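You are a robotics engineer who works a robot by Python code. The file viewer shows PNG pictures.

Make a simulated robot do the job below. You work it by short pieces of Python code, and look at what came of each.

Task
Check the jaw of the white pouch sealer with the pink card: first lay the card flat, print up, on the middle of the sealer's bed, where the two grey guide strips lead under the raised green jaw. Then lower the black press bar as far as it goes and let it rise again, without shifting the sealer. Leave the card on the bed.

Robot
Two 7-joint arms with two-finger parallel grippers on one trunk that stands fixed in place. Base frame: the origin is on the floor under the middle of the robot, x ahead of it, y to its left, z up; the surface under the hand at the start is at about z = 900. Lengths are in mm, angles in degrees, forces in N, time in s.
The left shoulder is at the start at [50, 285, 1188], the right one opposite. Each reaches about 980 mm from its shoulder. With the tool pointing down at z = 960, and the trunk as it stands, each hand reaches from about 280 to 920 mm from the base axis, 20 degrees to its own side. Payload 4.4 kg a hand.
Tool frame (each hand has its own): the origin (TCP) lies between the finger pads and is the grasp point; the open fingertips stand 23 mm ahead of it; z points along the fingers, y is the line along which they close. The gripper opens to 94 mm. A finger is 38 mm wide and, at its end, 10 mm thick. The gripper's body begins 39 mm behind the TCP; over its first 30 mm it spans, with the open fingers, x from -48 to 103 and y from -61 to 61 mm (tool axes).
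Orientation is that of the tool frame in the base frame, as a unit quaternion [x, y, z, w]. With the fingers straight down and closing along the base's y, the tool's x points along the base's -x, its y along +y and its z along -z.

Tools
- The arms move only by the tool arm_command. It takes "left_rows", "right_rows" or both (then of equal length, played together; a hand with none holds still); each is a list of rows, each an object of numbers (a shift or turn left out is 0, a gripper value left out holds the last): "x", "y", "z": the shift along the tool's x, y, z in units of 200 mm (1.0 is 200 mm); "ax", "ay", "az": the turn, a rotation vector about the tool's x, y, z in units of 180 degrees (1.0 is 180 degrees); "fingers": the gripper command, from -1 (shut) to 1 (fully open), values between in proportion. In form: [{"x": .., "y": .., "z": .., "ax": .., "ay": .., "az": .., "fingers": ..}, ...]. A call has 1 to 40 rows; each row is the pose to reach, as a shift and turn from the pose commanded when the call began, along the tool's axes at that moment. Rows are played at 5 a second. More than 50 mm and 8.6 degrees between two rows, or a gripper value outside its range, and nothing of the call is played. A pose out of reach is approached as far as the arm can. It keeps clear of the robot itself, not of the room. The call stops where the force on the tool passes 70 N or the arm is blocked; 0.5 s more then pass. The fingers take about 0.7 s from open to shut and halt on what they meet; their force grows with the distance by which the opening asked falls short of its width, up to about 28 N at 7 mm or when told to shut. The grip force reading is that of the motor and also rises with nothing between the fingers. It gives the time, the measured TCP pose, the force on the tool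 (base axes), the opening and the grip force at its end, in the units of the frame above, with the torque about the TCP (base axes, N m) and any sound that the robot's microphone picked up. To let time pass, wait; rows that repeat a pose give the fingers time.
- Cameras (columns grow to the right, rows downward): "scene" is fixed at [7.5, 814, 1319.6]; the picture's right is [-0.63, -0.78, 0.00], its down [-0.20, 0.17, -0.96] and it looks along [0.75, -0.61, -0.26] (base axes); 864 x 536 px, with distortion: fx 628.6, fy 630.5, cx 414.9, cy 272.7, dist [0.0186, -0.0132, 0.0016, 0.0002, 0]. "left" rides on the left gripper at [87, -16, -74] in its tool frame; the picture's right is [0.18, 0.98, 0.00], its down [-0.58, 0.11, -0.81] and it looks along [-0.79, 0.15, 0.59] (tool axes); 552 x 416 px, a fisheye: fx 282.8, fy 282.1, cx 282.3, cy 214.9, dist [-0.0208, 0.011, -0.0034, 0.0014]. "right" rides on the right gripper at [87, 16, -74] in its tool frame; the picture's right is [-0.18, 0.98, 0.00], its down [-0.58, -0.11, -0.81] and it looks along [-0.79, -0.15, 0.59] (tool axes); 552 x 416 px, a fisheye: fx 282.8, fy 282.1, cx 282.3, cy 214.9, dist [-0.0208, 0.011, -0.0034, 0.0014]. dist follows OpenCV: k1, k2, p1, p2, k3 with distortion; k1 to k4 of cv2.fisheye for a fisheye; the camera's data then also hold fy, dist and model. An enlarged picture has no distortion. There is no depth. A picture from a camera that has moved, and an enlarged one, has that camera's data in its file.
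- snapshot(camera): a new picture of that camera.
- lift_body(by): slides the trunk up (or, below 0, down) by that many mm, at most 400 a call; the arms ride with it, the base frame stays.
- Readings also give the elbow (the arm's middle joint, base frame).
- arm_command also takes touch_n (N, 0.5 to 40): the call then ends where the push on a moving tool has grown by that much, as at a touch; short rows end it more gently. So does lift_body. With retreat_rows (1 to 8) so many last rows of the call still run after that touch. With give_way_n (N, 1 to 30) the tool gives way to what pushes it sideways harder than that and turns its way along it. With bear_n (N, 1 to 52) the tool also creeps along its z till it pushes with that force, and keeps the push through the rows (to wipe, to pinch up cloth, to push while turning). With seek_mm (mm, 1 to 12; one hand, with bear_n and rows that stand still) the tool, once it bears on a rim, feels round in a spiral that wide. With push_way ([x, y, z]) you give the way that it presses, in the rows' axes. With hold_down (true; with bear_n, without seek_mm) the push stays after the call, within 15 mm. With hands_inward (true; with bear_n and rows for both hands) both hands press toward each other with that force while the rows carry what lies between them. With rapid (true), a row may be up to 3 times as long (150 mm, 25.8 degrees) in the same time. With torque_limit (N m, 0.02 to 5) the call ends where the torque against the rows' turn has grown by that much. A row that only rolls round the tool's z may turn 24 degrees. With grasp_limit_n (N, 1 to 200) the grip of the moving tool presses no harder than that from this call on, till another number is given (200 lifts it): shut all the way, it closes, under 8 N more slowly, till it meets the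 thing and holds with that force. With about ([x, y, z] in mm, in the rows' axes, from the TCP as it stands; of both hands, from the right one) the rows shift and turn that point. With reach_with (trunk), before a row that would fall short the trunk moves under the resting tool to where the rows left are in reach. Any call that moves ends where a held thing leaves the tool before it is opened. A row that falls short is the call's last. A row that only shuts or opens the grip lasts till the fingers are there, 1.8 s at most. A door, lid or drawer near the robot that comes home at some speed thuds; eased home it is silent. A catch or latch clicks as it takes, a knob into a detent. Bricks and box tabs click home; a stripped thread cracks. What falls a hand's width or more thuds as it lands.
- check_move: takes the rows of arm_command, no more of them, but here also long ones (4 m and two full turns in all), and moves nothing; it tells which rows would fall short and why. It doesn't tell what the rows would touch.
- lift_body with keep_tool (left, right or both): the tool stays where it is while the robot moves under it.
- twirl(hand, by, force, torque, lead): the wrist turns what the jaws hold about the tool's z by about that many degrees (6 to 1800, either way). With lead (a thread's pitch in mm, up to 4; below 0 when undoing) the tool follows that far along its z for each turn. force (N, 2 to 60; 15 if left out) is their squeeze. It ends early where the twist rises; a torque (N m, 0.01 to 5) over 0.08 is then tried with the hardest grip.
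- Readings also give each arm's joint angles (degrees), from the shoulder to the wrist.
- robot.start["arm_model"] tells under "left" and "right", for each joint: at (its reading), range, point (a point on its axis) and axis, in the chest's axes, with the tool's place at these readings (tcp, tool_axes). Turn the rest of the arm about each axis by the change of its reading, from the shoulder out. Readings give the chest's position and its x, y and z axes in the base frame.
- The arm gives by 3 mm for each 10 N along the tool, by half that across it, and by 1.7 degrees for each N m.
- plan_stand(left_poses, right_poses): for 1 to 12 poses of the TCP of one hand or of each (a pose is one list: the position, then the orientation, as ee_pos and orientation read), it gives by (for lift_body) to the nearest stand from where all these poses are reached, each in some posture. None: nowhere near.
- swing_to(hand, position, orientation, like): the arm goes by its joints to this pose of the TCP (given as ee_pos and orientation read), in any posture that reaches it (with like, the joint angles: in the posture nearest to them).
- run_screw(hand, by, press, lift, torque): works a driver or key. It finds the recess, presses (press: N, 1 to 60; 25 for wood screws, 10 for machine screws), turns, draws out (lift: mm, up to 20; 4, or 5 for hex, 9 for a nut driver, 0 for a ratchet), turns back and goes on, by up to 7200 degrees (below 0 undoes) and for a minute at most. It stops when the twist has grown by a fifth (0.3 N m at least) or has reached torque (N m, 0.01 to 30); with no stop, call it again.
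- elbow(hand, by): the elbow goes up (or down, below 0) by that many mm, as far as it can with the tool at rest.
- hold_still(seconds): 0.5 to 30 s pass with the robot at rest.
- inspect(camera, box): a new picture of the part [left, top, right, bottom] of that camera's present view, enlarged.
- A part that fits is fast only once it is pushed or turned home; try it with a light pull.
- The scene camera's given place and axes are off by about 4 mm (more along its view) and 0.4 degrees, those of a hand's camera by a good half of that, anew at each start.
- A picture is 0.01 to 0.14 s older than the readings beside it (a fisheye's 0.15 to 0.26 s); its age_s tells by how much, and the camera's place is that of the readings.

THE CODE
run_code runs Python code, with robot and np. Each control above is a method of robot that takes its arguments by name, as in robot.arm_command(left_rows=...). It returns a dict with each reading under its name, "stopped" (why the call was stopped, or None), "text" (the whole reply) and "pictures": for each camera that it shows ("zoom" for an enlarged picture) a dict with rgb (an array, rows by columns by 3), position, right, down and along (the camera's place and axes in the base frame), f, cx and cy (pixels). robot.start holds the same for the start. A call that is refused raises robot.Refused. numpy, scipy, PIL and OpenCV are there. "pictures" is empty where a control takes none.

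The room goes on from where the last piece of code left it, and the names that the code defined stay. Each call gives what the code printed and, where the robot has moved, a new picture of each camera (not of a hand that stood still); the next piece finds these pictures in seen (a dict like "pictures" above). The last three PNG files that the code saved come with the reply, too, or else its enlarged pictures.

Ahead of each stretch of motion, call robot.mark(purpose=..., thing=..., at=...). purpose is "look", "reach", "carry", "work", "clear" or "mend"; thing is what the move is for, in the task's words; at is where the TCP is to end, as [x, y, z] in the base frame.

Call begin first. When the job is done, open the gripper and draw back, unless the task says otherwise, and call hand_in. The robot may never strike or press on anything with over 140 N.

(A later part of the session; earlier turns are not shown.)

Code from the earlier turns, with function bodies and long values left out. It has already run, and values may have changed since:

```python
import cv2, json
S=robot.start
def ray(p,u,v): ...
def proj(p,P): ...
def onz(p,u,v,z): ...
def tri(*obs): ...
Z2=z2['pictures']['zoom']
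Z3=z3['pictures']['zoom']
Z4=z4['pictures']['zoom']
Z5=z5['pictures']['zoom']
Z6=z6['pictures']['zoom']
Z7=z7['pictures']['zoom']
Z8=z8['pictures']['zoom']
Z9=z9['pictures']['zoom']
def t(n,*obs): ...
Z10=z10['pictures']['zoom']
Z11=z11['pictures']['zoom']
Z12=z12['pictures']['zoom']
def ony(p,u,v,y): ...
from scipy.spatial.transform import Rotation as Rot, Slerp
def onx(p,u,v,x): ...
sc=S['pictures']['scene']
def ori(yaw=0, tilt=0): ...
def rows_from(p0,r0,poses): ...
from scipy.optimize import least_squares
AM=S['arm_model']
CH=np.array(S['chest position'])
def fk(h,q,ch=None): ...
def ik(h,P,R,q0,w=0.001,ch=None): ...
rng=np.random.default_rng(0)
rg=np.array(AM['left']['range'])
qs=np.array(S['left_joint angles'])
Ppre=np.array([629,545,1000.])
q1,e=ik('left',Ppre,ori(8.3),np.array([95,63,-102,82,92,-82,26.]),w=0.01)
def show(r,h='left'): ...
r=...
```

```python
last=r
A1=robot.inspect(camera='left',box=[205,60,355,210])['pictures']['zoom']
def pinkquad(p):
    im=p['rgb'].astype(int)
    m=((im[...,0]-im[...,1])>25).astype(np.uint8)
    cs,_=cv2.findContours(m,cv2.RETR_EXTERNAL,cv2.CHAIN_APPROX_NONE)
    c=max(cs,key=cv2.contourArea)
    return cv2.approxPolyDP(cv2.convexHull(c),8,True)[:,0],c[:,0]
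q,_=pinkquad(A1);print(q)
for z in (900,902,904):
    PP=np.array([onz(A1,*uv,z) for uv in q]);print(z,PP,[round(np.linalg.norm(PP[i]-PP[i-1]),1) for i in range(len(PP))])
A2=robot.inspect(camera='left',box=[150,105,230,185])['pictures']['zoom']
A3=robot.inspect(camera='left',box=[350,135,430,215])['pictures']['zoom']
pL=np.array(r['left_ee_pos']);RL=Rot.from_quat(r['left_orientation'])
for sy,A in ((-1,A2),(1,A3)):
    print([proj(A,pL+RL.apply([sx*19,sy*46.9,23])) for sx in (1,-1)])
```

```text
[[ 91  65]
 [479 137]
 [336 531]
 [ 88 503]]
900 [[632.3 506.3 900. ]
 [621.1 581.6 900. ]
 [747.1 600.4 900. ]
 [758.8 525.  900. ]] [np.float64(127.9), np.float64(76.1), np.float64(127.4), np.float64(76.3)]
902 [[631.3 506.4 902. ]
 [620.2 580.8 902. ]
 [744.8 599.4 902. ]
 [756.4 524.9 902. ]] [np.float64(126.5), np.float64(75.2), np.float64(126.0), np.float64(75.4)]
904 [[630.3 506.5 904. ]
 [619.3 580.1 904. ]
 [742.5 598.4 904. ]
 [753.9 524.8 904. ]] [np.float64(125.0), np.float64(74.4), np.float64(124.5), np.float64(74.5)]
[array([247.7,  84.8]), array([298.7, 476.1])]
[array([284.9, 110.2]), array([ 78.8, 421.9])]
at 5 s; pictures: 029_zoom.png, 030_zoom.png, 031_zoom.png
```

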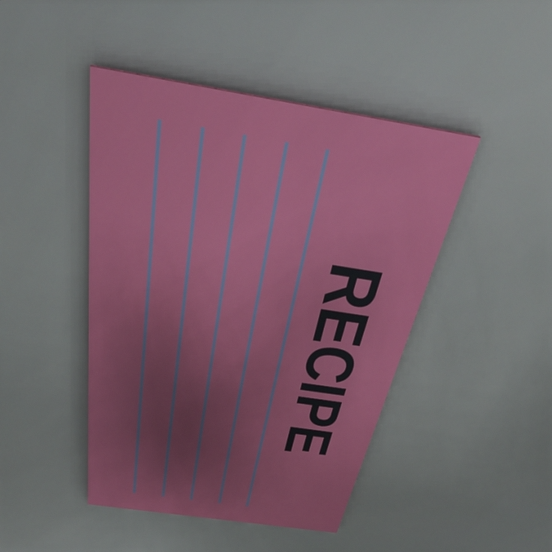

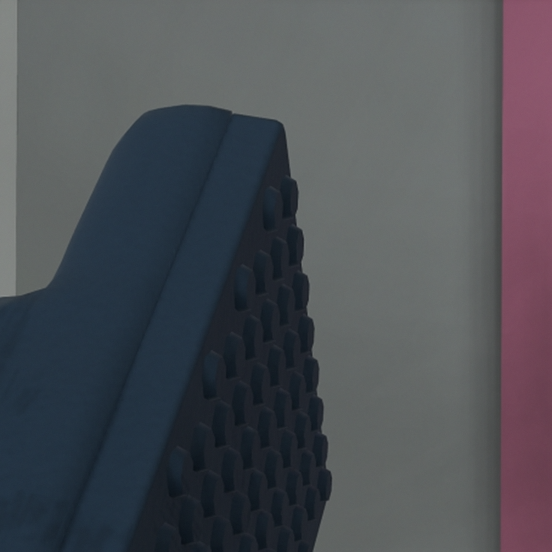

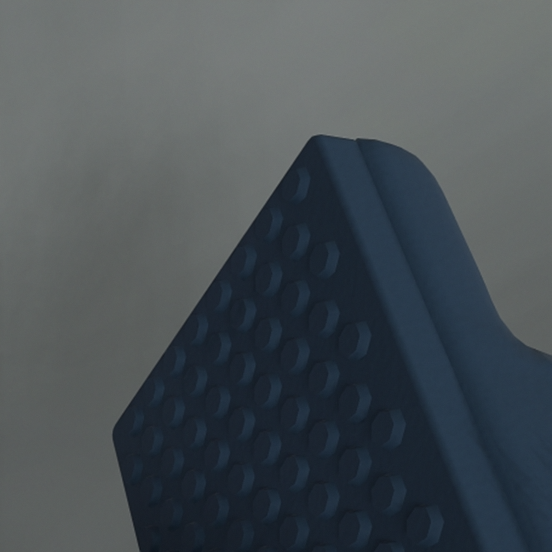

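```python
cmd={'left':[Ppre.copy(),ori(8.3)],'right':[np.array(S['right_ee_pos']),ori()]}
def fing(w): return float(np.clip(w/47-1,-1,1))
def line(p0,r0,p1,r1,n,g=None,ease=True):
    sl=Slerp([0,1],Rot.concatenate([r0,r1])); out=[]
    for i in range(1,n+1):
        s=i/n
        if ease: s=s*s*(3-2*s)
        out.append((p0+(np.array(p1,float)-p0)*s,sl(min(s,1.0)),g))
    return out
def play(h,poses,**kw):
    global last
    r=robot.arm_command(**{h+'_rows':rows_from(*cmd[h],poses)},**kw)
    if r['stopped']: cmd[h]=[np.array(r[h+'_ee_pos']),Rot.from_quat(r[h+'_orientation'])]
    else: cmd[h]=[np.array(poses[-1][0],float),poses[-1][1]]
    last=r; show(r,h); return r
def go(h,p,R,n,g=None,ease=True,**kw): return play(h,line(*cmd[h],p,R,n,g,ease),**kw)
print(robot.check_move(left_rows=rows_from(*cmd['left'],[([631,543,923],ori(8.5)),([631,543,1000],ori(8.5)),([650,250,1020],ori(4)),([750,2.5,1000],ori()),([818,2.5,982],ori())]))['text'])
robot.mark(purpose='reach',thing='pink card',at=[631,543,923])
r=go('left',[631,543,932],ori(8.5),6,fing(89))
r=go('left',[631,543,919],ori(8.5),13,ease=False,touch_n=2.0)
print(r['text'])
```

```text
every row is in reach
stopped None t 6.8
  ee_pos [630.4, 543.4, 932.1]
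  orientation [-0.076, 0.997, -0.002, -0.001]
  force [0.0, 0.1, -0.3]
  wrist_torque [0.01, 0.01, -0.02]
  grip_width 88.9
  grip_force 0.0
  joint angles [85.8, 63.7, -97.2, 82.4, 89.8, -78.9, 27.5]
  elbow [252.9, 651.3, 1168.0]
  chest [0.8, 0.7, 1188.2]
stopped stopped in row 12 (left hand): the force on the tool changed by as much as was asked; the commanded pose now lies on the row's line, as far along as the tool got t 9.6
  ee_pos [632.0, 543.1, 922.9]
  orientation [-0.076, 0.997, -0.001, 0.0]
  force [-0.1, 0.1, -0.3]
  wrist_torque [0.03, 0.01, 0.02]
  grip_width 88.9
  grip_force 0.0
  joint angles [85.6, 63.4, -98.3, 82.2, 89.8, -77.7, 27.6]
  elbow [255.9, 653.8, 1170.9]
  chest [-0.3, -0.2, 1190.0]
t: 9.6
left_ee_pos: [632.0, 543.1, 922.9]
left_orientation: [-0.076, 0.997, -0.001, 0.0]
left_force: [-0.1, 0.1, -0.3]
left_wrist_torque: [0.03, 0.01, 0.02]
left_grip_width: 88.9
left_grip_force: 0.0
left_joint angles: [85.6, 63.4, -98.3, 82.2, 89.8, -77.7, 27.6]
left_elbow: [255.9, 653.8, 1170.9]
right_ee_pos: [589.0, -51.3, 1338.8]
right_orientation: [0.001, 1.0, 0.0, 0.0]
right_force: [-0.6, -0.5, -0.7]
right_wrist_torque: [0.02, -0.02, 0.0]
right_grip_width: 93.9
right_grip_force: 0.1
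right_joint angles: [113.7, 16.8, -80.3, 77.9, -70.1, 110.0, -113.3]
right_elbow: [424.1, -388.6, 1355.3]
left joints allow a turn about the tool's z of: [200.0, -140.0]
trunk travel left (down, up): [-269.0, 295.0]
chest position: [-0.3, -0.2, 1190.0]
chest axes: [[1.0, 0.0, 0.0001], [0.0, 1.0, 0.0001], [-0.0001, -0.0001, 1.0]]
stopped in row 12 (left hand): the force on the tool changed by as much as was asked; the commanded pose now lies on the row's line, as far along as the tool got
at 10 s; pictures: scene, left
```

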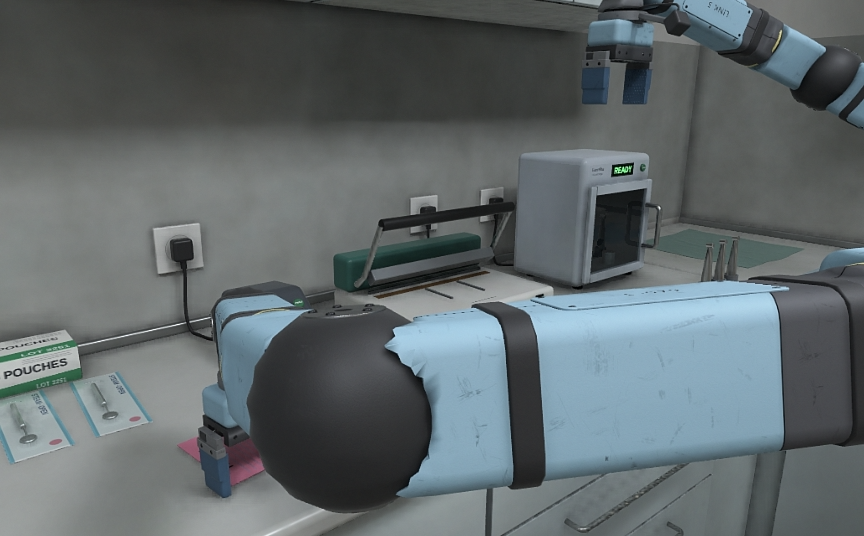

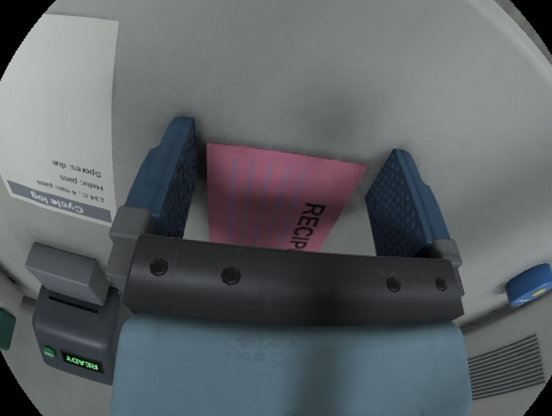

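```python
cmd['left']=[np.array([631,543,922.9]),ori(8.5)]
r=play('left',[([631,543,922.4],ori(8.5),None)]+[([631,543,922.4],ori(8.5),-1)]*5,grasp_limit_n=8)
B1=robot.inspect(camera='scene',box=[190,455,270,505])['pictures']['zoom']
B2=robot.inspect(camera='left',box=[170,100,410,250])['pictures']['zoom']
```

```text
stopped None t 11.9
  ee_pos [631.8, 542.9, 922.8]
  orientation [-0.076, 0.997, 0.0, 0.0]
  force [0.6, 0.2, 3.2]
  wrist_torque [-0.01, 0.0, -0.04]
  grip_width 75.8
  grip_force 7.5
  joint angles [85.6, 63.4, -98.3, 82.3, 89.7, -77.6, 27.8]
  elbow [255.9, 653.8, 1170.9]
  chest [-0.5, -0.3, 1190.0]
at 12 s; pictures: scene, left, 037_zoom.png, 038_zoom.png
```

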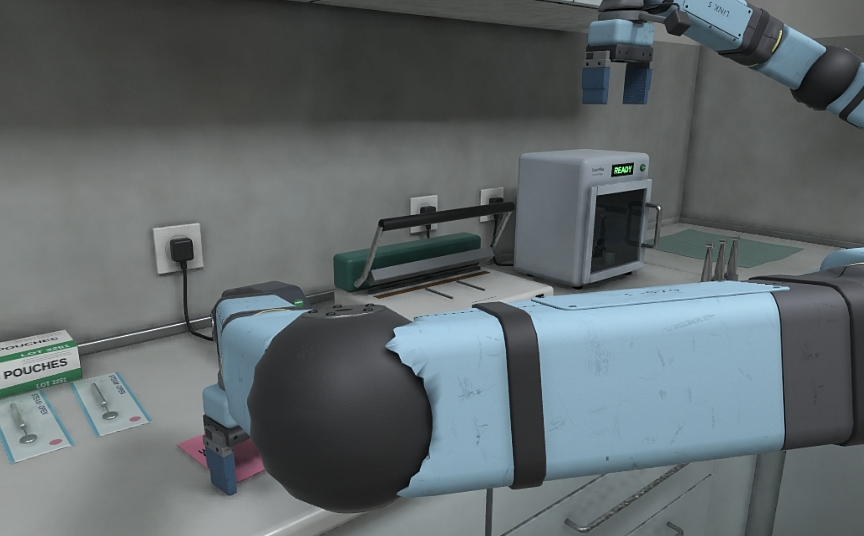

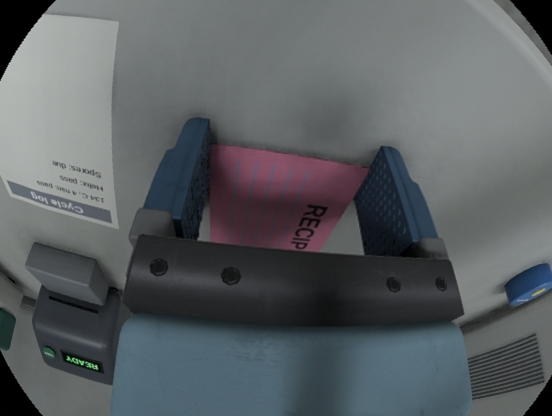

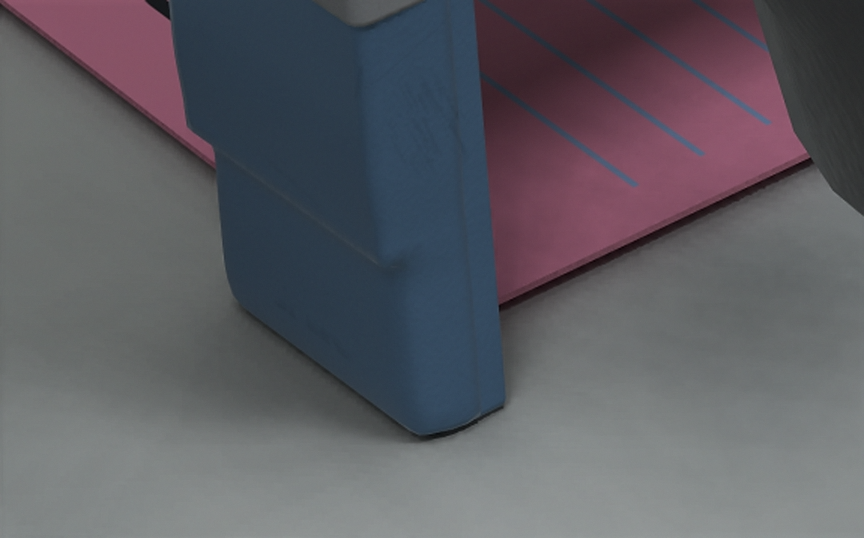

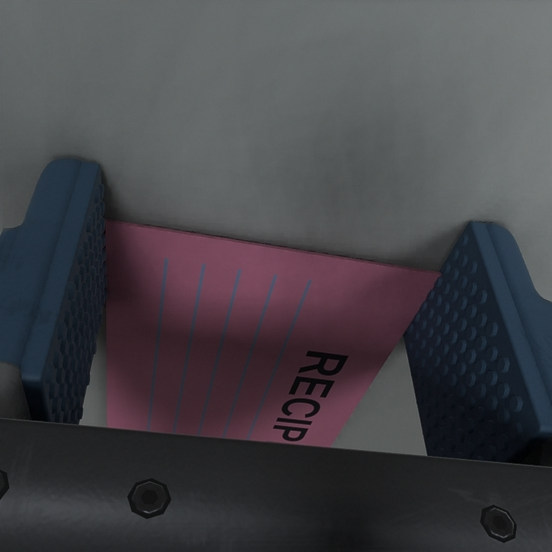

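```python
robot.mark(purpose='carry',thing='pink card',at=[815,2.5,982])
r=go('left',[631,541,948],ori(8.5),5)
B3=robot.inspect(camera='scene',box=[165,410,285,500])['pictures']['zoom']
B4=robot.inspect(camera='left',box=[170,100,410,250])['pictures']['zoom']
print('printer',onz(sc,291,374,925),onz(sc,335,359,925),tri((sc,299,303),(S['pictures']['left'],263,225)))
```

```text
stopped None t 13.2
  ee_pos [631.5, 541.2, 948.4]
  orientation [-0.076, 0.997, 0.0, 0.0]
  force [0.2, -0.7, -0.3]
  wrist_torque [-0.01, -0.03, -0.02]
  grip_width 75.6
  grip_force 6.9
  joint angles [87.3, 63.9, -97.0, 83.3, 89.9, -80.4, 28.1]
  elbow [250.7, 654.9, 1177.8]
  chest [-0.3, -0.1, 1190.0]
printer [798.1 409.4 925. ] [804.5 328.3 925. ] (array([ 883.5,  345.1, 1002.2]), [1.1, 1.1])
at 13 s; pictures: scene, left, 041_zoom.png, 042_zoom.png
```

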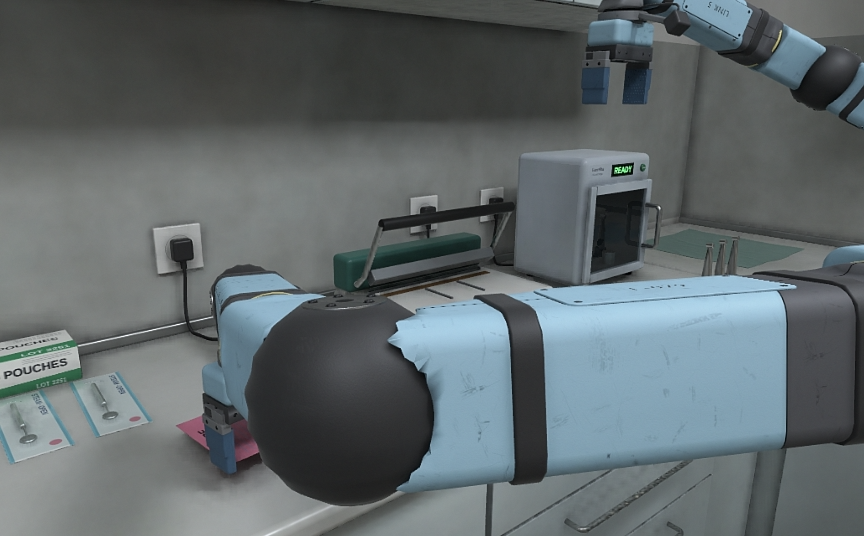

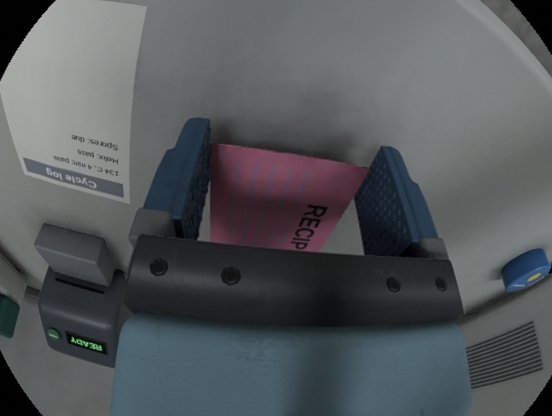

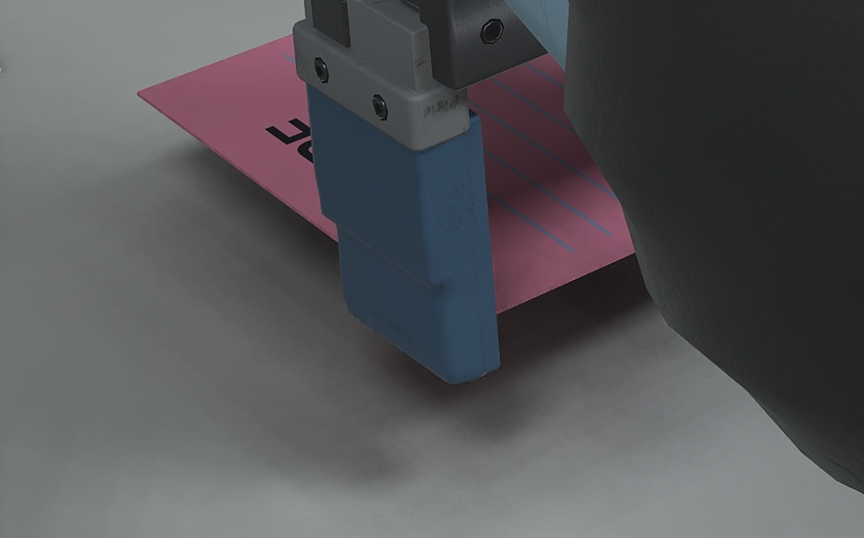

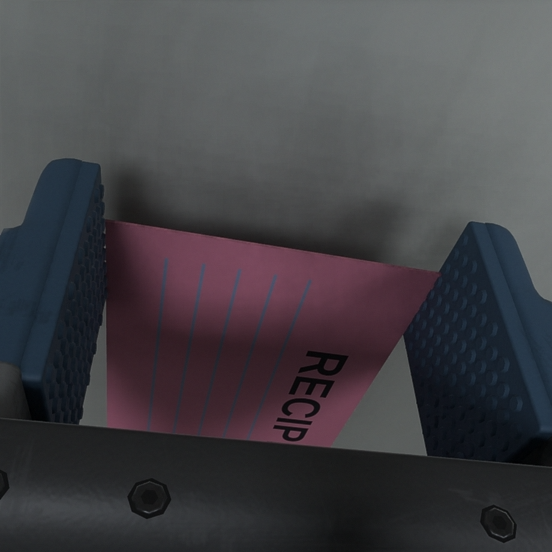

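```python
print('far corner',onx(B3,137,93,743),ony(B3,137,93,599))
def bez(P,r0,r1,n,g=None):
    P=[np.array(p,float) for p in P]; sl=Slerp([0,1],Rot.concatenate([r0,r1])); out=[]
    for i in range(1,n+1):
        s=i/n; s=s*s*(3-2*s); Q=P
        while len(Q)>1: Q=[Q[k]*(1-s)+Q[k+1]*s for k in range(len(Q)-1)]
        out.append((Q[0],sl(min(s,1.0)),g))
    return out
path=bez([cmd['left'][0],[631,500,1040],[650,2.5,1030],[765,2.5,1002]],cmd['left'][1],ori(),24)
for p,_,_ in path[::3]: print(p)
c=robot.check_move(left_rows=rows_from(*cmd['left'],path));print(c['text'])
if 'every row' in c['text'] and onx(B3,137,93,743)[2]>920:
    r=play('left',path)
    C1=robot.inspect(camera='left',box=[170,100,410,260])['pictures']['zoom']
    C2=robot.inspect(camera='scene',box=[405,245,535,325])['pictures']['zoom']
    C3=robot.inspect(camera='right',box=[285,90,385,190])['pictures']['zoom']
```

```text
far corner [743.  598.5 929.8] [741.2 599.  930.7]
[631.  540.3 949.4]
[631.3 524.8 966.8]
[634.1 466.1 992.5]
[ 643.2  351.7 1013. ]
[ 662.7  208.4 1021.4]
[ 693.6   86.2 1018.7]
[ 729.8   19.9 1010.6]
[ 758.3    3.1 1003.6]
every row is in reach
stopped None t 18.5
  ee_pos [764.5, 2.7, 1002.4]
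  orientation [-0.002, 1.0, 0.002, 0.0]
  force [-0.4, 0.3, -0.5]
  wrist_torque [0.06, 0.02, -0.01]
  grip_width 75.6
  grip_force 7.8
  joint angles [89.5, 1.0, -93.5, 46.5, 91.9, -87.2, 45.7]
  elbow [470.7, 271.8, 1187.3]
  chest [-0.9, 0.7, 1187.7]
at 18 s; pictures: scene, left, 046_zoom.png, 047_zoom.png, 048_zoom.png
```

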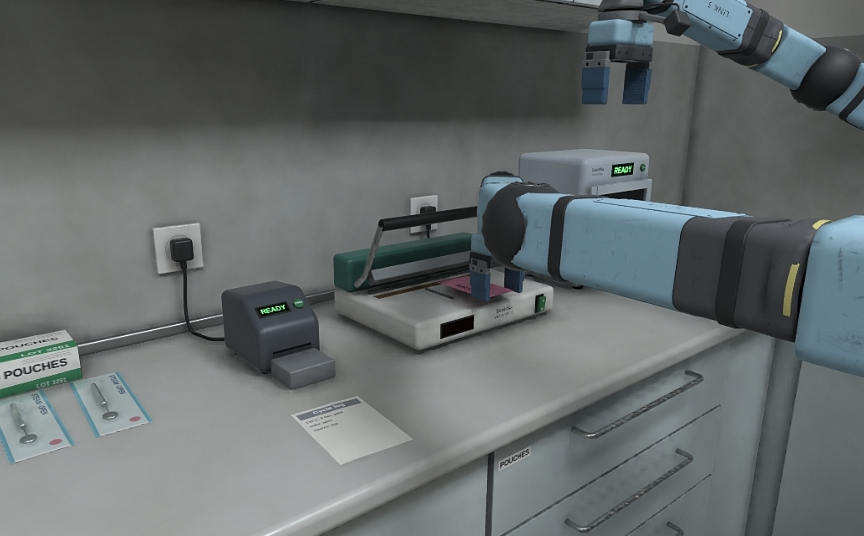

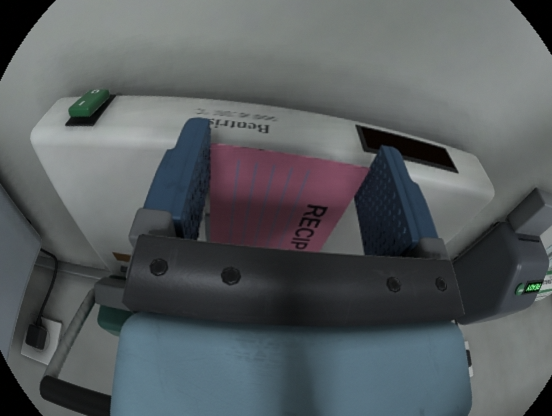

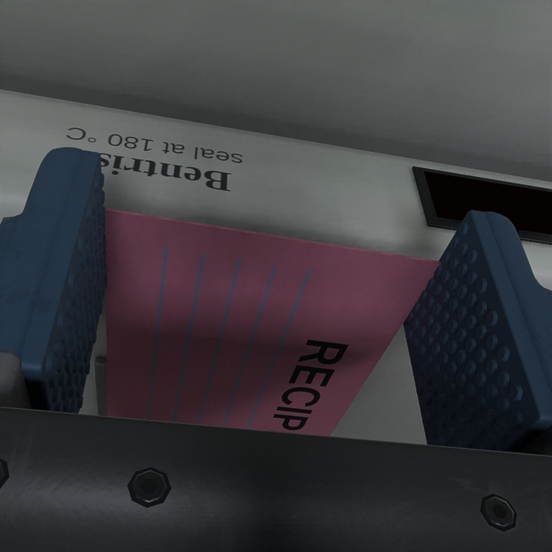

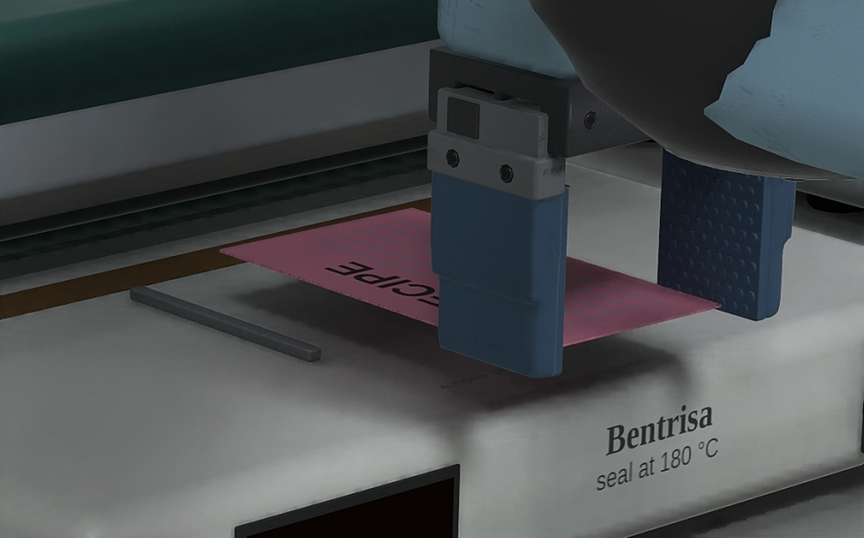

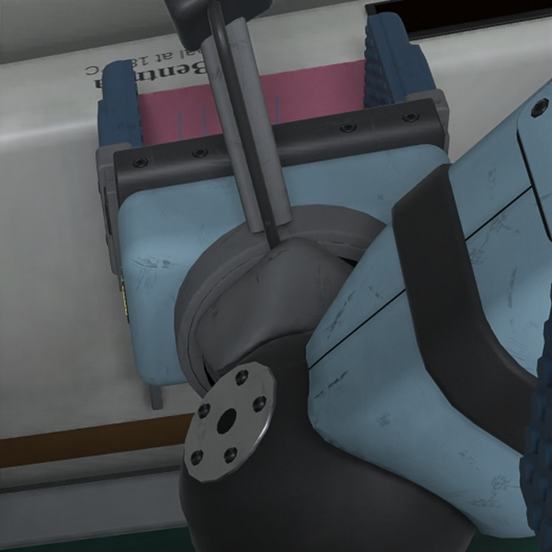

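```python
rC=last
D1=robot.inspect(camera='left',box=[180,180,240,240])['pictures']['zoom']
D2=robot.inspect(camera='left',box=[345,95,470,205])['pictures']['zoom']
D3=robot.inspect(camera='scene',box=[425,275,555,350])['pictures']['zoom']
```

```text
at 18 s; pictures: 050_zoom.png, 051_zoom.png, 052_zoom.png
```

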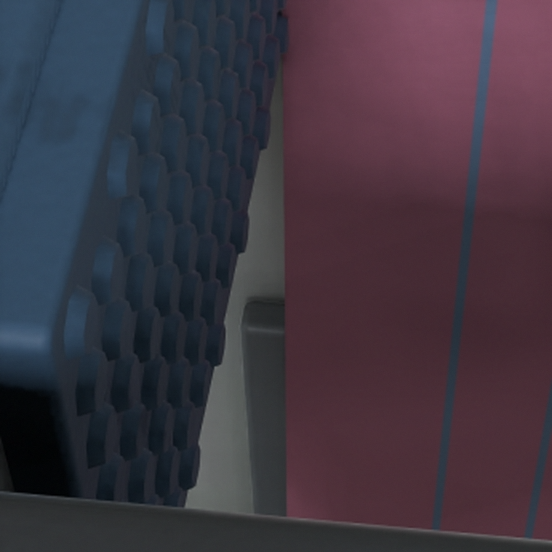

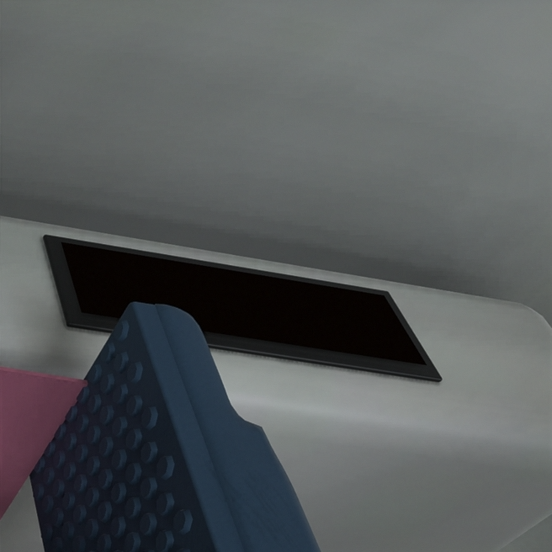

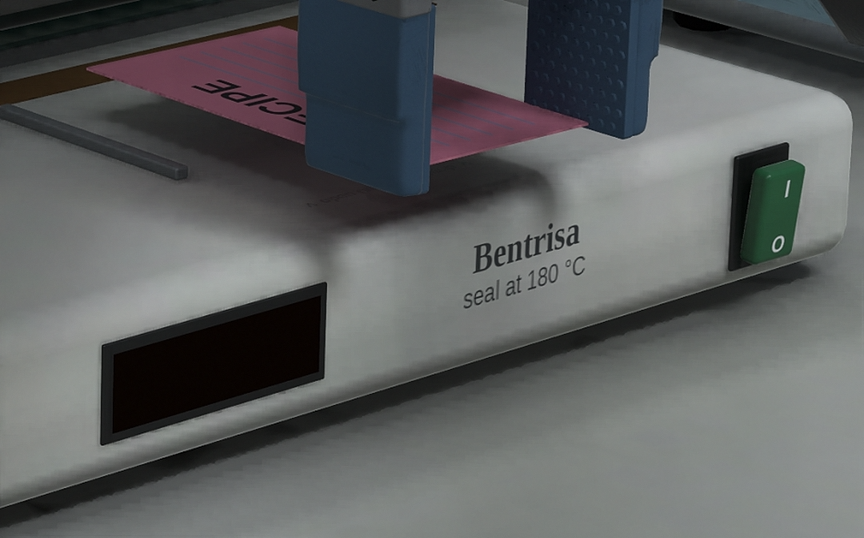

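```python
D4=robot.inspect(camera='left',box=[20,240,190,410])['pictures']['zoom']
D5=robot.inspect(camera='left',box=[50,70,130,150])['pictures']['zoom']
D6=robot.inspect(camera='right',box=[335,60,405,130])['pictures']['zoom']
```

```text
at 18 s; pictures: 053_zoom.png, 054_zoom.png, 055_zoom.png
```

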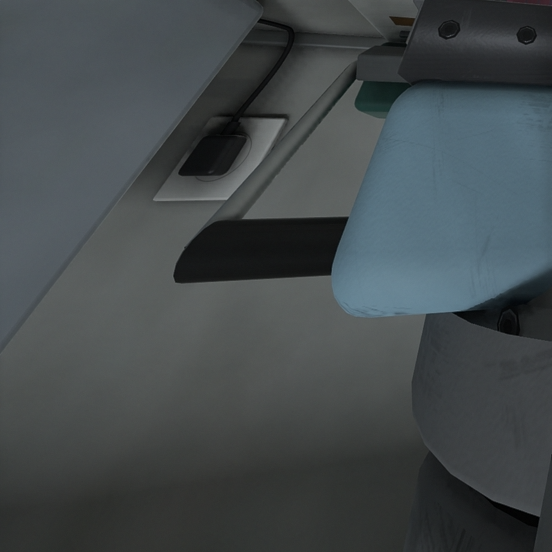

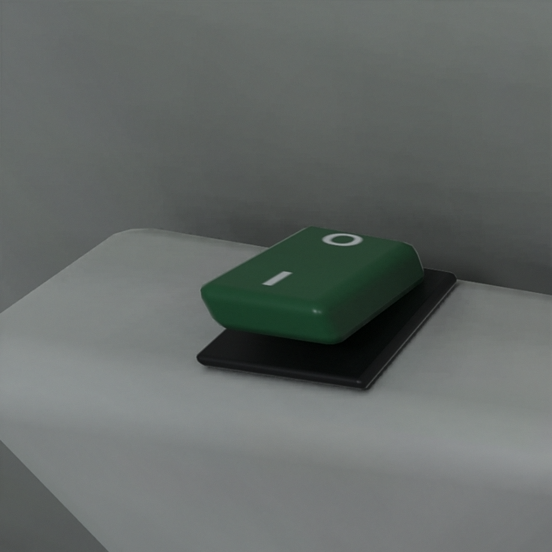

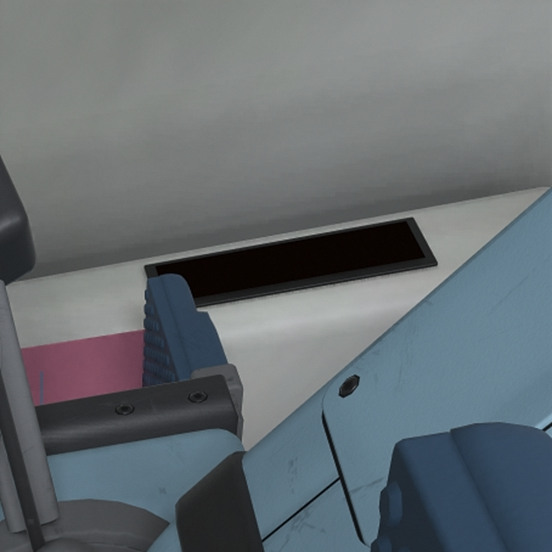

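```python
pC=np.array(rC['left_ee_pos']);RC=Rot.from_quat(rC['left_orientation'])
I3=Rot.identity()
Rs=Rot.from_quat(S['left_orientation']); Rr=Rot.from_quat(S['right_orientation'])
def corr(p,cam,Rt,E):
    e=E[cam]; dR=Rt*Rot.from_rotvec(np.radians(e[3:]))*Rt.inv()
    q=dict(p); q['position']=p['position']+Rt.apply(e[:3])
    for k in('right','down','along'): q[k]=dR.apply(p[k])
    return q
s_=lambda p,u,v:(p,0,I3,u,v); r_=lambda p,u,v:(p,2,Rr,u,v); l0=lambda p,u,v:(p,1,Rs,u,v); l1=lambda p,u,v:(p,1,RL,u,v); l2=lambda p,u,v:(p,1,RC,u,v)
OB={
'c0':[s_(Z2,119,241),l0(Z3,260,428),l1(A1,336,532)],
'c1':[s_(Z2,408,123),l0(Z3,108,423),l1(A1,88,503)],
'c2':[s_(Z2,715,314),l0(Z3,184,198),l1(A1,91,67)],
'c3':[s_(Z2,416,459),l0(Z3,365,205),l1(A1,480,138)],
'LgF':[s_(Z7,372,364),r_(Z8,395,134)],
'LgB':[s_(Z7,161,291),r_(Z8,388,332)],
'RgF':[s_(Z7,623,300),r_(Z8,114,178),l0(Z5,288,246)],
'RgB':[s_(Z7,410,233),r_(Z8,136,367)],
'RgF_outer':[s_(Z7,630,299),r_(Z8,107,179),l2(D1,243,330)],
'triL':[s_(Z7,526,408),r_(Z8,357,16)],
'triR':[s_(Z7,709,360),r_(Z8,141,52),l0(Z5,284,216)],
'brRf':[s_(Z7,674,171),r_(Z9,231,136),l0(Z5,211,287),l2(D4,388,16)],
'brLf':[s_(Z6,326,426),l0(Z12,251,217)],
'brLb':[s_(Z6,288,409),l0(Z12,257,250)],
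'stopR':[s_(Z7,593,148),r_(Z9,253,202)],
'stopL':[s_(Z6,262,398),l0(Z12,261,273)],
'dTL':[s_(D3,104,345),l2(D2,442,378),r_(D6,438,263)],
'dBL':[s_(D3,104,445),l2(D2,388,291),r_(D6,414,217)],
'dTR':[s_(D3,327,282),l2(D2,67,324),r_(Z4,318,161)],
'dBR':[s_(D3,324,378),l2(D2,43,235),r_(D6,145,265)],
'swO':[s_(D3,778,244),l2(D5,341,240),r_(Z4,81,175)],
'swI':[s_(D3,787,189),l2(D5,277,279),r_(Z4,80,185)],
'rodL':[s_(Z6,176,341),l0(Z12,317,346)],
}
CO={ # held card corners: (end, side)
(0,-1):[s_(C2,719,305),l2(C1,105,208)],
(0,1):[l2(C1,440,263),l2(D2,87,381)],
(1,1):[s_(C2,220,250)],(1,-1):[s_(C2,414,207)]}
names=list(OB); X0=np.array([tri(*[(o[0],o[3],o[4]) for o in OB[n]])[0] for n in names])
def res(x):
    E=x[:18].reshape(3,6); xr,zr,zf,W,L,yaw=x[18:24]; X=x[24:].reshape(-1,3); out=[]
    def add(P,o):
        oo,d=ray(corr(o[0],o[1],o[2],E),o[3],o[4]); v=P-oo; dist=v@d
        out.extend((v-d*dist)/(0.25+dist*0.0003))
    for n,P in zip(names,X):
        for o in OB[n]: add(P,o)
    for (e,s),os_ in CO.items():
        P=pC+RC.apply([xr-e*L,s*W/2+e*yaw,zf if e else zr])
        for o in os_: add(P,o)
    out.extend(E[0]/[4,4,4,.4,.4,.4]);out.extend(E[1]/[2.3,2.3,2.3,.25,.25,.25]);out.extend(E[2]/[2.3,2.3,2.3,.25,.25,.25])
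    out.extend([(zr-21)/0.7,(zf-zr)/1.0,yaw/0.4,(W-75.5)/0.7])
    out.extend((X[:4,2]-(922.8-zr))/0.4)
    out.extend([(np.linalg.norm(X[0]-X[1])-W)/.3,(np.linalg.norm(X[2]-X[3])-W)/.3,(np.linalg.norm(X[1]-X[2])-L)/.3,(np.linalg.norm(X[0]-X[3])-L)/.3])
    return np.array(out)
sol=least_squares(res,np.r_[np.zeros(18),6.5,21,21,75.5,125.5,0,X0.ravel()])
E=sol.x[:18].reshape(3,6)
with np.printoptions(precision=2): print(E,sol.x[18:24],np.sqrt(np.mean(sol.fun**2)),np.abs(sol.fun).max())
XX=dict(zip(names,sol.x[24:].reshape(-1,3)))
for n in names: print(n,XX[n])
cs=lambda p:corr(p,0,I3,E)
print('barR',tri((cs(Z11),505,97),(corr(Z9,2,Rr,E),118,441),(corr(D4,1,RC,E),196,251)))
print('barL',ony(cs(Z10),411,142,172))
```

```text
[[ 3.83 -5.89 -1.14 -0.22  0.08  0.25]
 [-1.31 -4.1  -0.45  0.06  0.05  0.23]
 [-3.31 -0.5   2.52  0.19 -0.05 -0.05]] [  2.    20.75  20.21  75.61 126.05  -0.22] 0.5472318384692841 2.370144293614692
c0 [747.1 595.1 902.2]
c1 [758.1 520.2 902.2]
c2 [633.3 502.1 902.1]
c3 [622.3 577.  902.1]
LgF [844.   43.5 963.4]
LgB [923.3  43.6 963.3]
RgF [844.6 -41.  963.2]
RgB [923.6 -41.4 963.4]
RgF_outer [844.1 -42.9 963.8]
triL [803.6  32.  960.7]
triR [803.7 -29.6 961. ]
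brRf [ 932.3 -148.8  960.3]
brLf [931.1 150.8 960. ]
brLb [949.  151.1 960.5]
stopR [ 964.  -148.3  960.5]
stopL [962.  151.2 960.7]
dTL [777.3 131.2 948.9]
dBL [777.1 131.2 921.6]
dTR [777.8  50.7 949. ]
dBR [777.7  50.9 921.4]
swO [ 770.3 -128.5  924.5]
swI [ 767.8 -127.9  942.6]
rodL [975.4 171.6 978.5]
barR (array([ 896.4, -166.7, 1107.7]), [0.8, 0.3, 0.7])
barL [ 892.   172.  1108.8]
at 18 s; pictures: none, as the robot has not moved
```

```python
robot.mark(purpose='carry',thing='pink card',at=[812,1.2,983])
r=go('left',[812,1.1,990],ori(),7)
F1=robot.inspect(camera='left',box=[170,100,410,260])['pictures']['zoom']
F2=robot.inspect(camera='scene',box=[405,245,535,325])['pictures']['zoom']
F3=robot.inspect(camera='right',box=[275,120,395,240])['pictures']['zoom']
```

```text
stopped None t 20.3
  ee_pos [812.7, 1.4, 990.3]
  orientation [-0.002, 1.0, 0.002, 0.0]
  force [0.6, -0.7, 0.0]
  wrist_torque [-0.03, -0.05, -0.01]
  grip_width 75.6
  grip_force 7.3
  joint angles [87.7, -10.6, -92.4, 20.2, 91.0, -87.3, 31.2]
  elbow [456.5, 188.2, 1170.2]
  chest [-0.9, 0.5, 1187.7]
at 20 s; pictures: scene, left, 057_zoom.png, 058_zoom.png, 059_zoom.png
```

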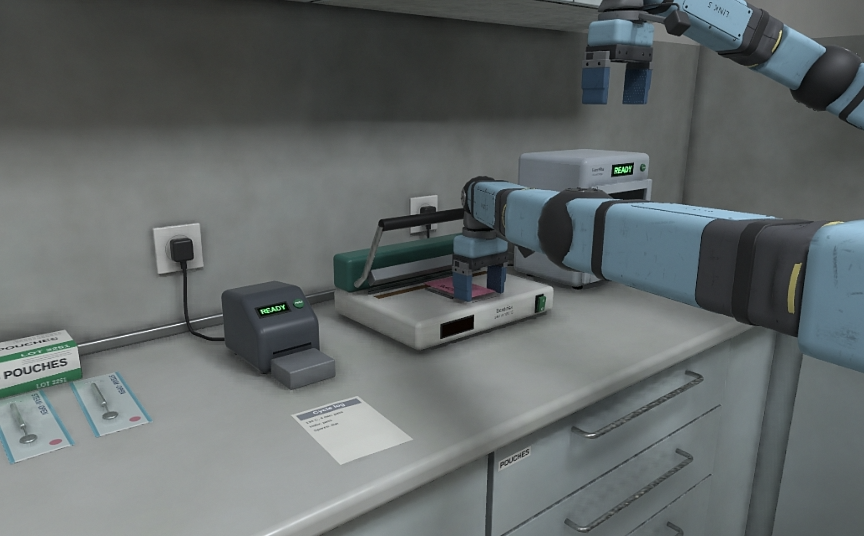

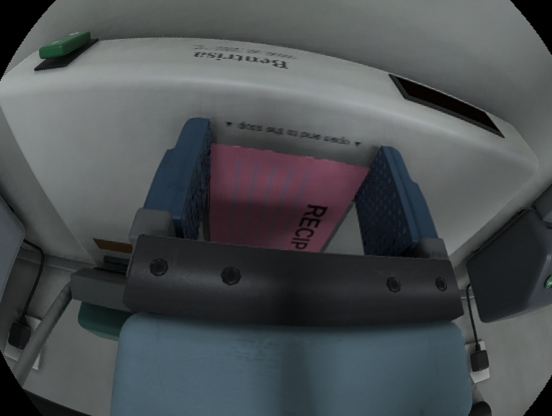

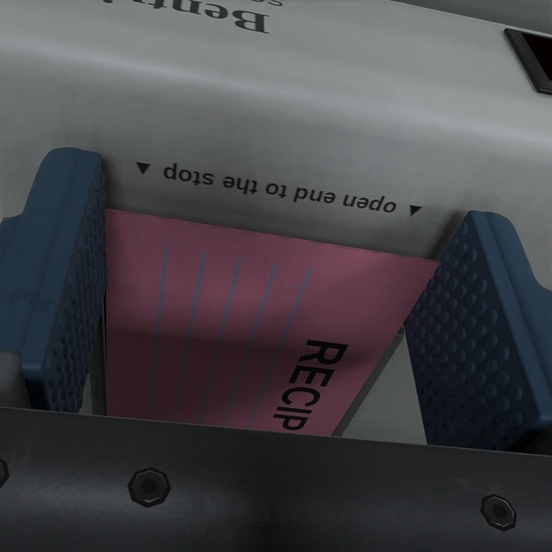

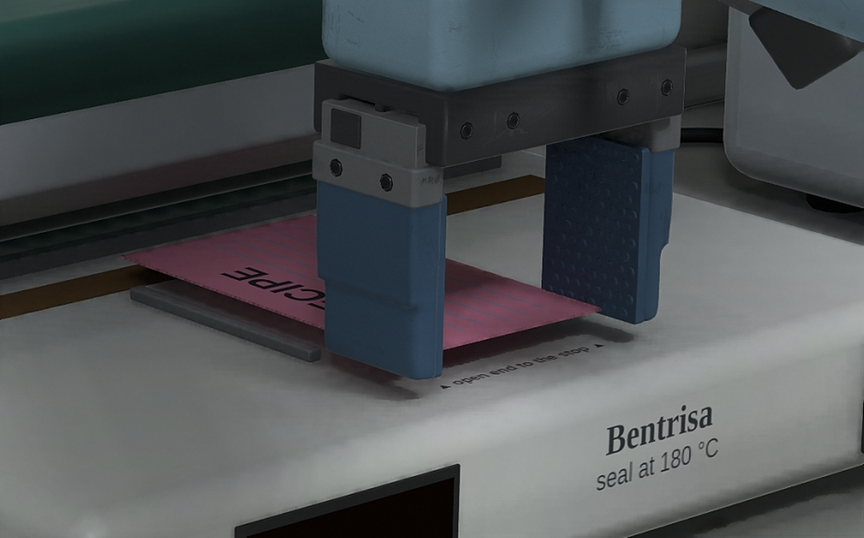

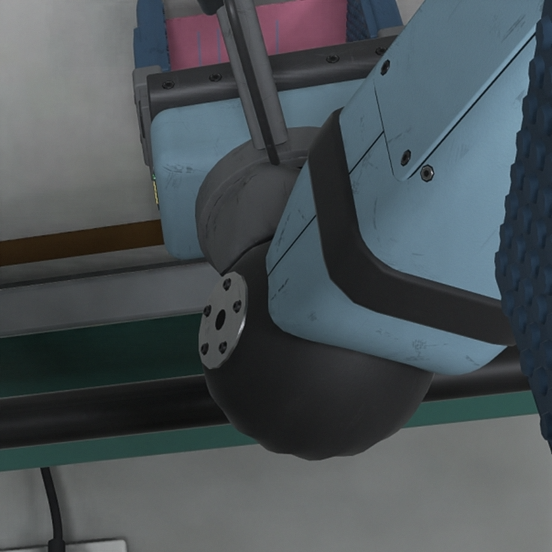

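```python
RF=Rot.from_quat(last['left_orientation']); F1c=corr(F1,1,RF,E)
print('tri',onz(F1c,143,168,960.5),onz(F1c,415,210,960.5))
print('card',[onz(F1c,*uv,990.3-20.8) for uv in [(105,208),(440,263),(107,414),(331,435)]])
print('guide outer',[onz(F1c,*uv,963.5) for uv in [(93,412),(343,436),(403,333)]])
print('card FL',onz(cs(F2),122,257,970))
G1=robot.inspect(camera='left',box=[180,185,240,245])['pictures']['zoom']
G2=robot.inspect(camera='left',box=[310,195,370,255])['pictures']['zoom']
```

```text
tri [803.1 -29.6 960.5] [802.9  31.6 960.5]
card [array([807.7, -36.2, 969.5]), array([809.5,  38.9, 969.5]), array([892.1, -37.6, 969.5]), array([892.3,  37.9, 969.5])]
guide outer [array([902.1, -43.4, 963.5]), array([902.6,  46.1, 963.5]), array([841.9,  44.3, 963.5])]
card FL [933.2  40.9 970. ]
at 20 s; pictures: 061_zoom.png, 062_zoom.png
```

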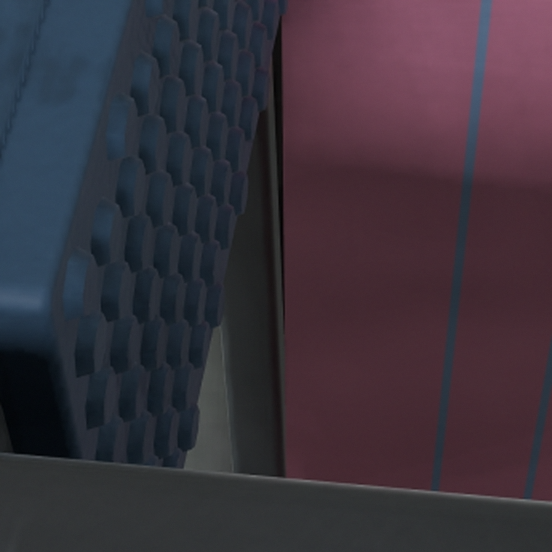

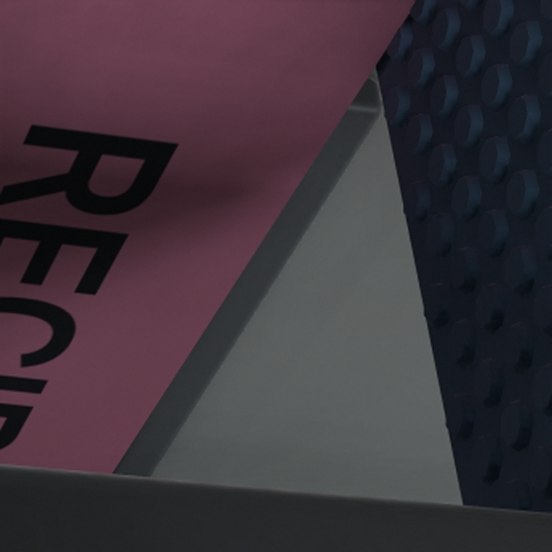

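```python
G1c=corr(G1,1,RF,E);G2c=corr(G2,1,RF,E)
with np.printoptions(precision=2):
    print('R guide outer',onz(G1c,222,330,963.5),onz(G1c,234,470,963.5),'inner',onz(G1c,271,130,963.5),onz(G1c,284,470,963.5))
    print('card R',onz(G1c,282,30,969.5),onz(G1c,287,475,969.5))
    print('L guide outer',onz(G2c,381,111,963.5),onz(G2c,152,475,963.5))
    print('card L',onz(G2c,377,66,969.5),onz(G2c,114,472,969.5))
```

```text
R guide outer [879.6  -43.62 963.5 ] [903.32 -43.57 963.5 ] inner [851.72 -38.76 963.5 ] [902.44 -38.89 963.5 ]
card R [833.62 -36.63 969.5 ] [892.89 -37.51 969.5 ]
L guide outer [843.03  45.2  963.5 ] [902.92  45.48 963.5 ]
card L [831.35  39.04 969.5 ] [892.6   37.87 969.5 ]
at 20 s; pictures: none, as the robot has not moved
```

```python
path=line(*cmd['left'],[812,0.6,988.5],ori(0.9),2,ease=False)+line(np.array([812,0.6,988.5]),ori(0.9),[812,0.6,979.5],ori(0.9),9,ease=False)
r=play('left',path,touch_n=2.0)
F1=robot.inspect(camera='left',box=[170,100,410,260])['pictures']['zoom']
F2=robot.inspect(camera='scene',box=[405,255,515,315])['pictures']['zoom']
```

```text
stopped stopped in row 10 (left hand): the force on the tool changed by as much as was asked; the commanded pose now lies on the row's line, as far along as the tool got t 22.9
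  ee_pos [812.5, 0.4, 983.4]
  orientation [-0.007, 1.0, 0.002, 0.0]
  force [0.8, 0.1, 0.0]
  wrist_torque [-0.02, 0.01, 0.0]
  grip_width 75.6
  grip_force 7.6
  joint angles [87.1, -10.8, -92.3, 19.8, 90.6, -86.8, 31.5]
  elbow [459.7, 186.4, 1166.4]
  chest [-0.9, 0.6, 1187.7]
at 23 s; pictures: scene, left, 064_zoom.png, 065_zoom.png
```

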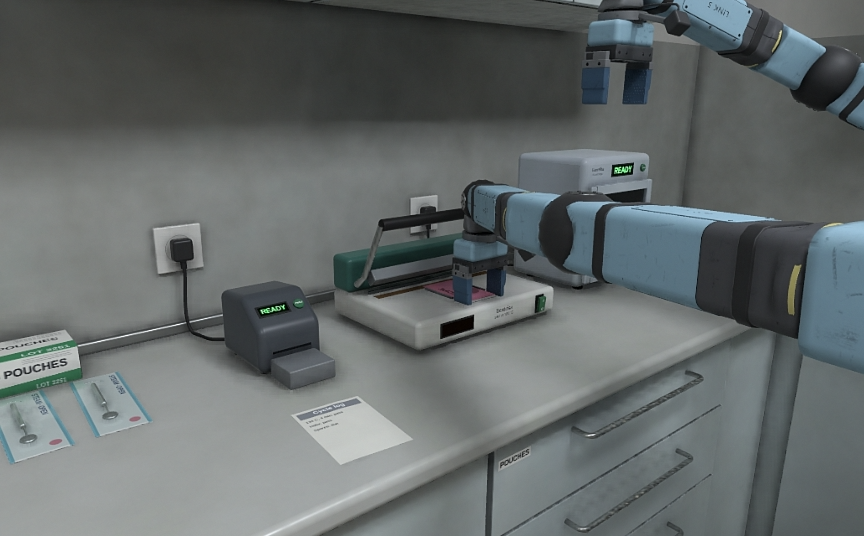

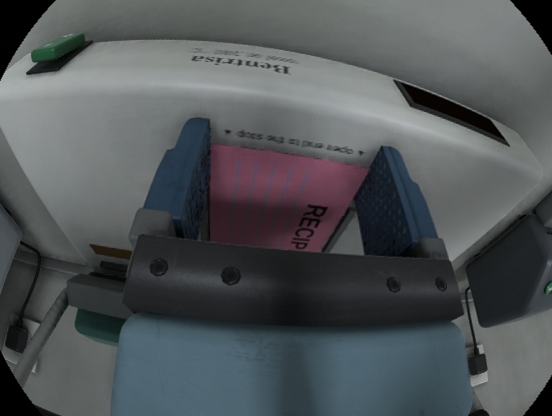

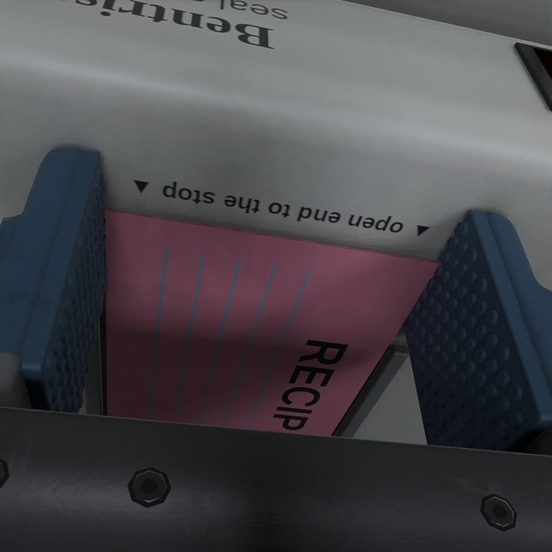

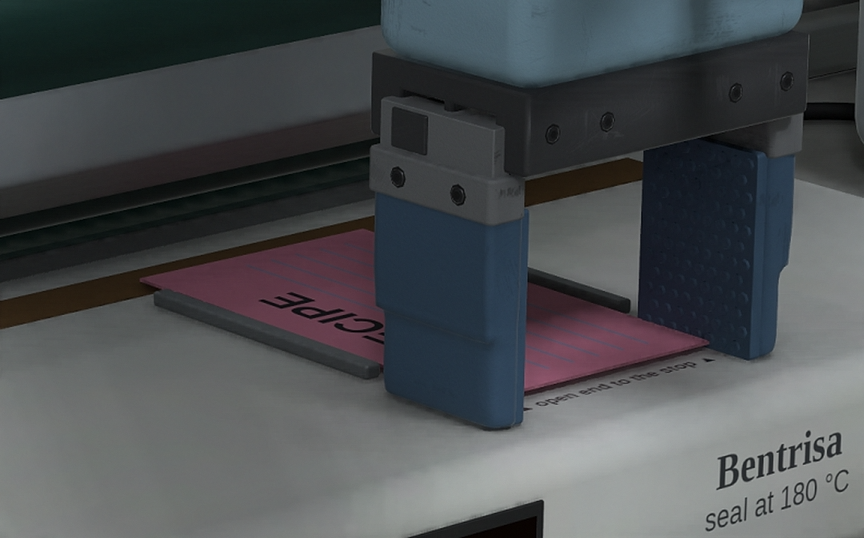

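```python
cmd['left']=[np.array([812,0.6,983.3]),ori(0.9)]
robot.mark(purpose='reach',thing='pink card',at=[783,0.8,983.4])
path=[([812,0.6,983.5],ori(0.9),fing(86))]*2+[([808,0.6,984.5],ori(0.8),None),([797,0.7,985],ori(0.4),None),([786,0.8,985],ori(0.1),None),([783,0.8,984.5],ori(0.1),None),([783,0.8,984.3],ori(0.1),fing(36)),([783,0.8,984],ori(0.1),None),([783.5,0.8,983.4],ori(0.1),None)]
r=play('left',path)
F1=robot.inspect(camera='left',box=[170,100,410,260])['pictures']['zoom']
F2=robot.inspect(camera='scene',box=[405,255,515,315])['pictures']['zoom']
```

```text
stopped None t 28.8
  ee_pos [783.4, 1.1, 983.5]
  orientation [-0.003, 1.0, 0.002, 0.001]
  force [-0.2, 0.7, 1.0]
  wrist_torque [-0.02, -0.03, -0.01]
  grip_width 35.1
  grip_force 0.1
  joint angles [87.3, -2.4, -91.9, 38.6, 89.5, -86.7, 41.4]
  elbow [467.2, 247.6, 1168.9]
  chest [-1.0, 0.6, 1187.7]
at 29 s; pictures: scene, left, 068_zoom.png, 069_zoom.png
```

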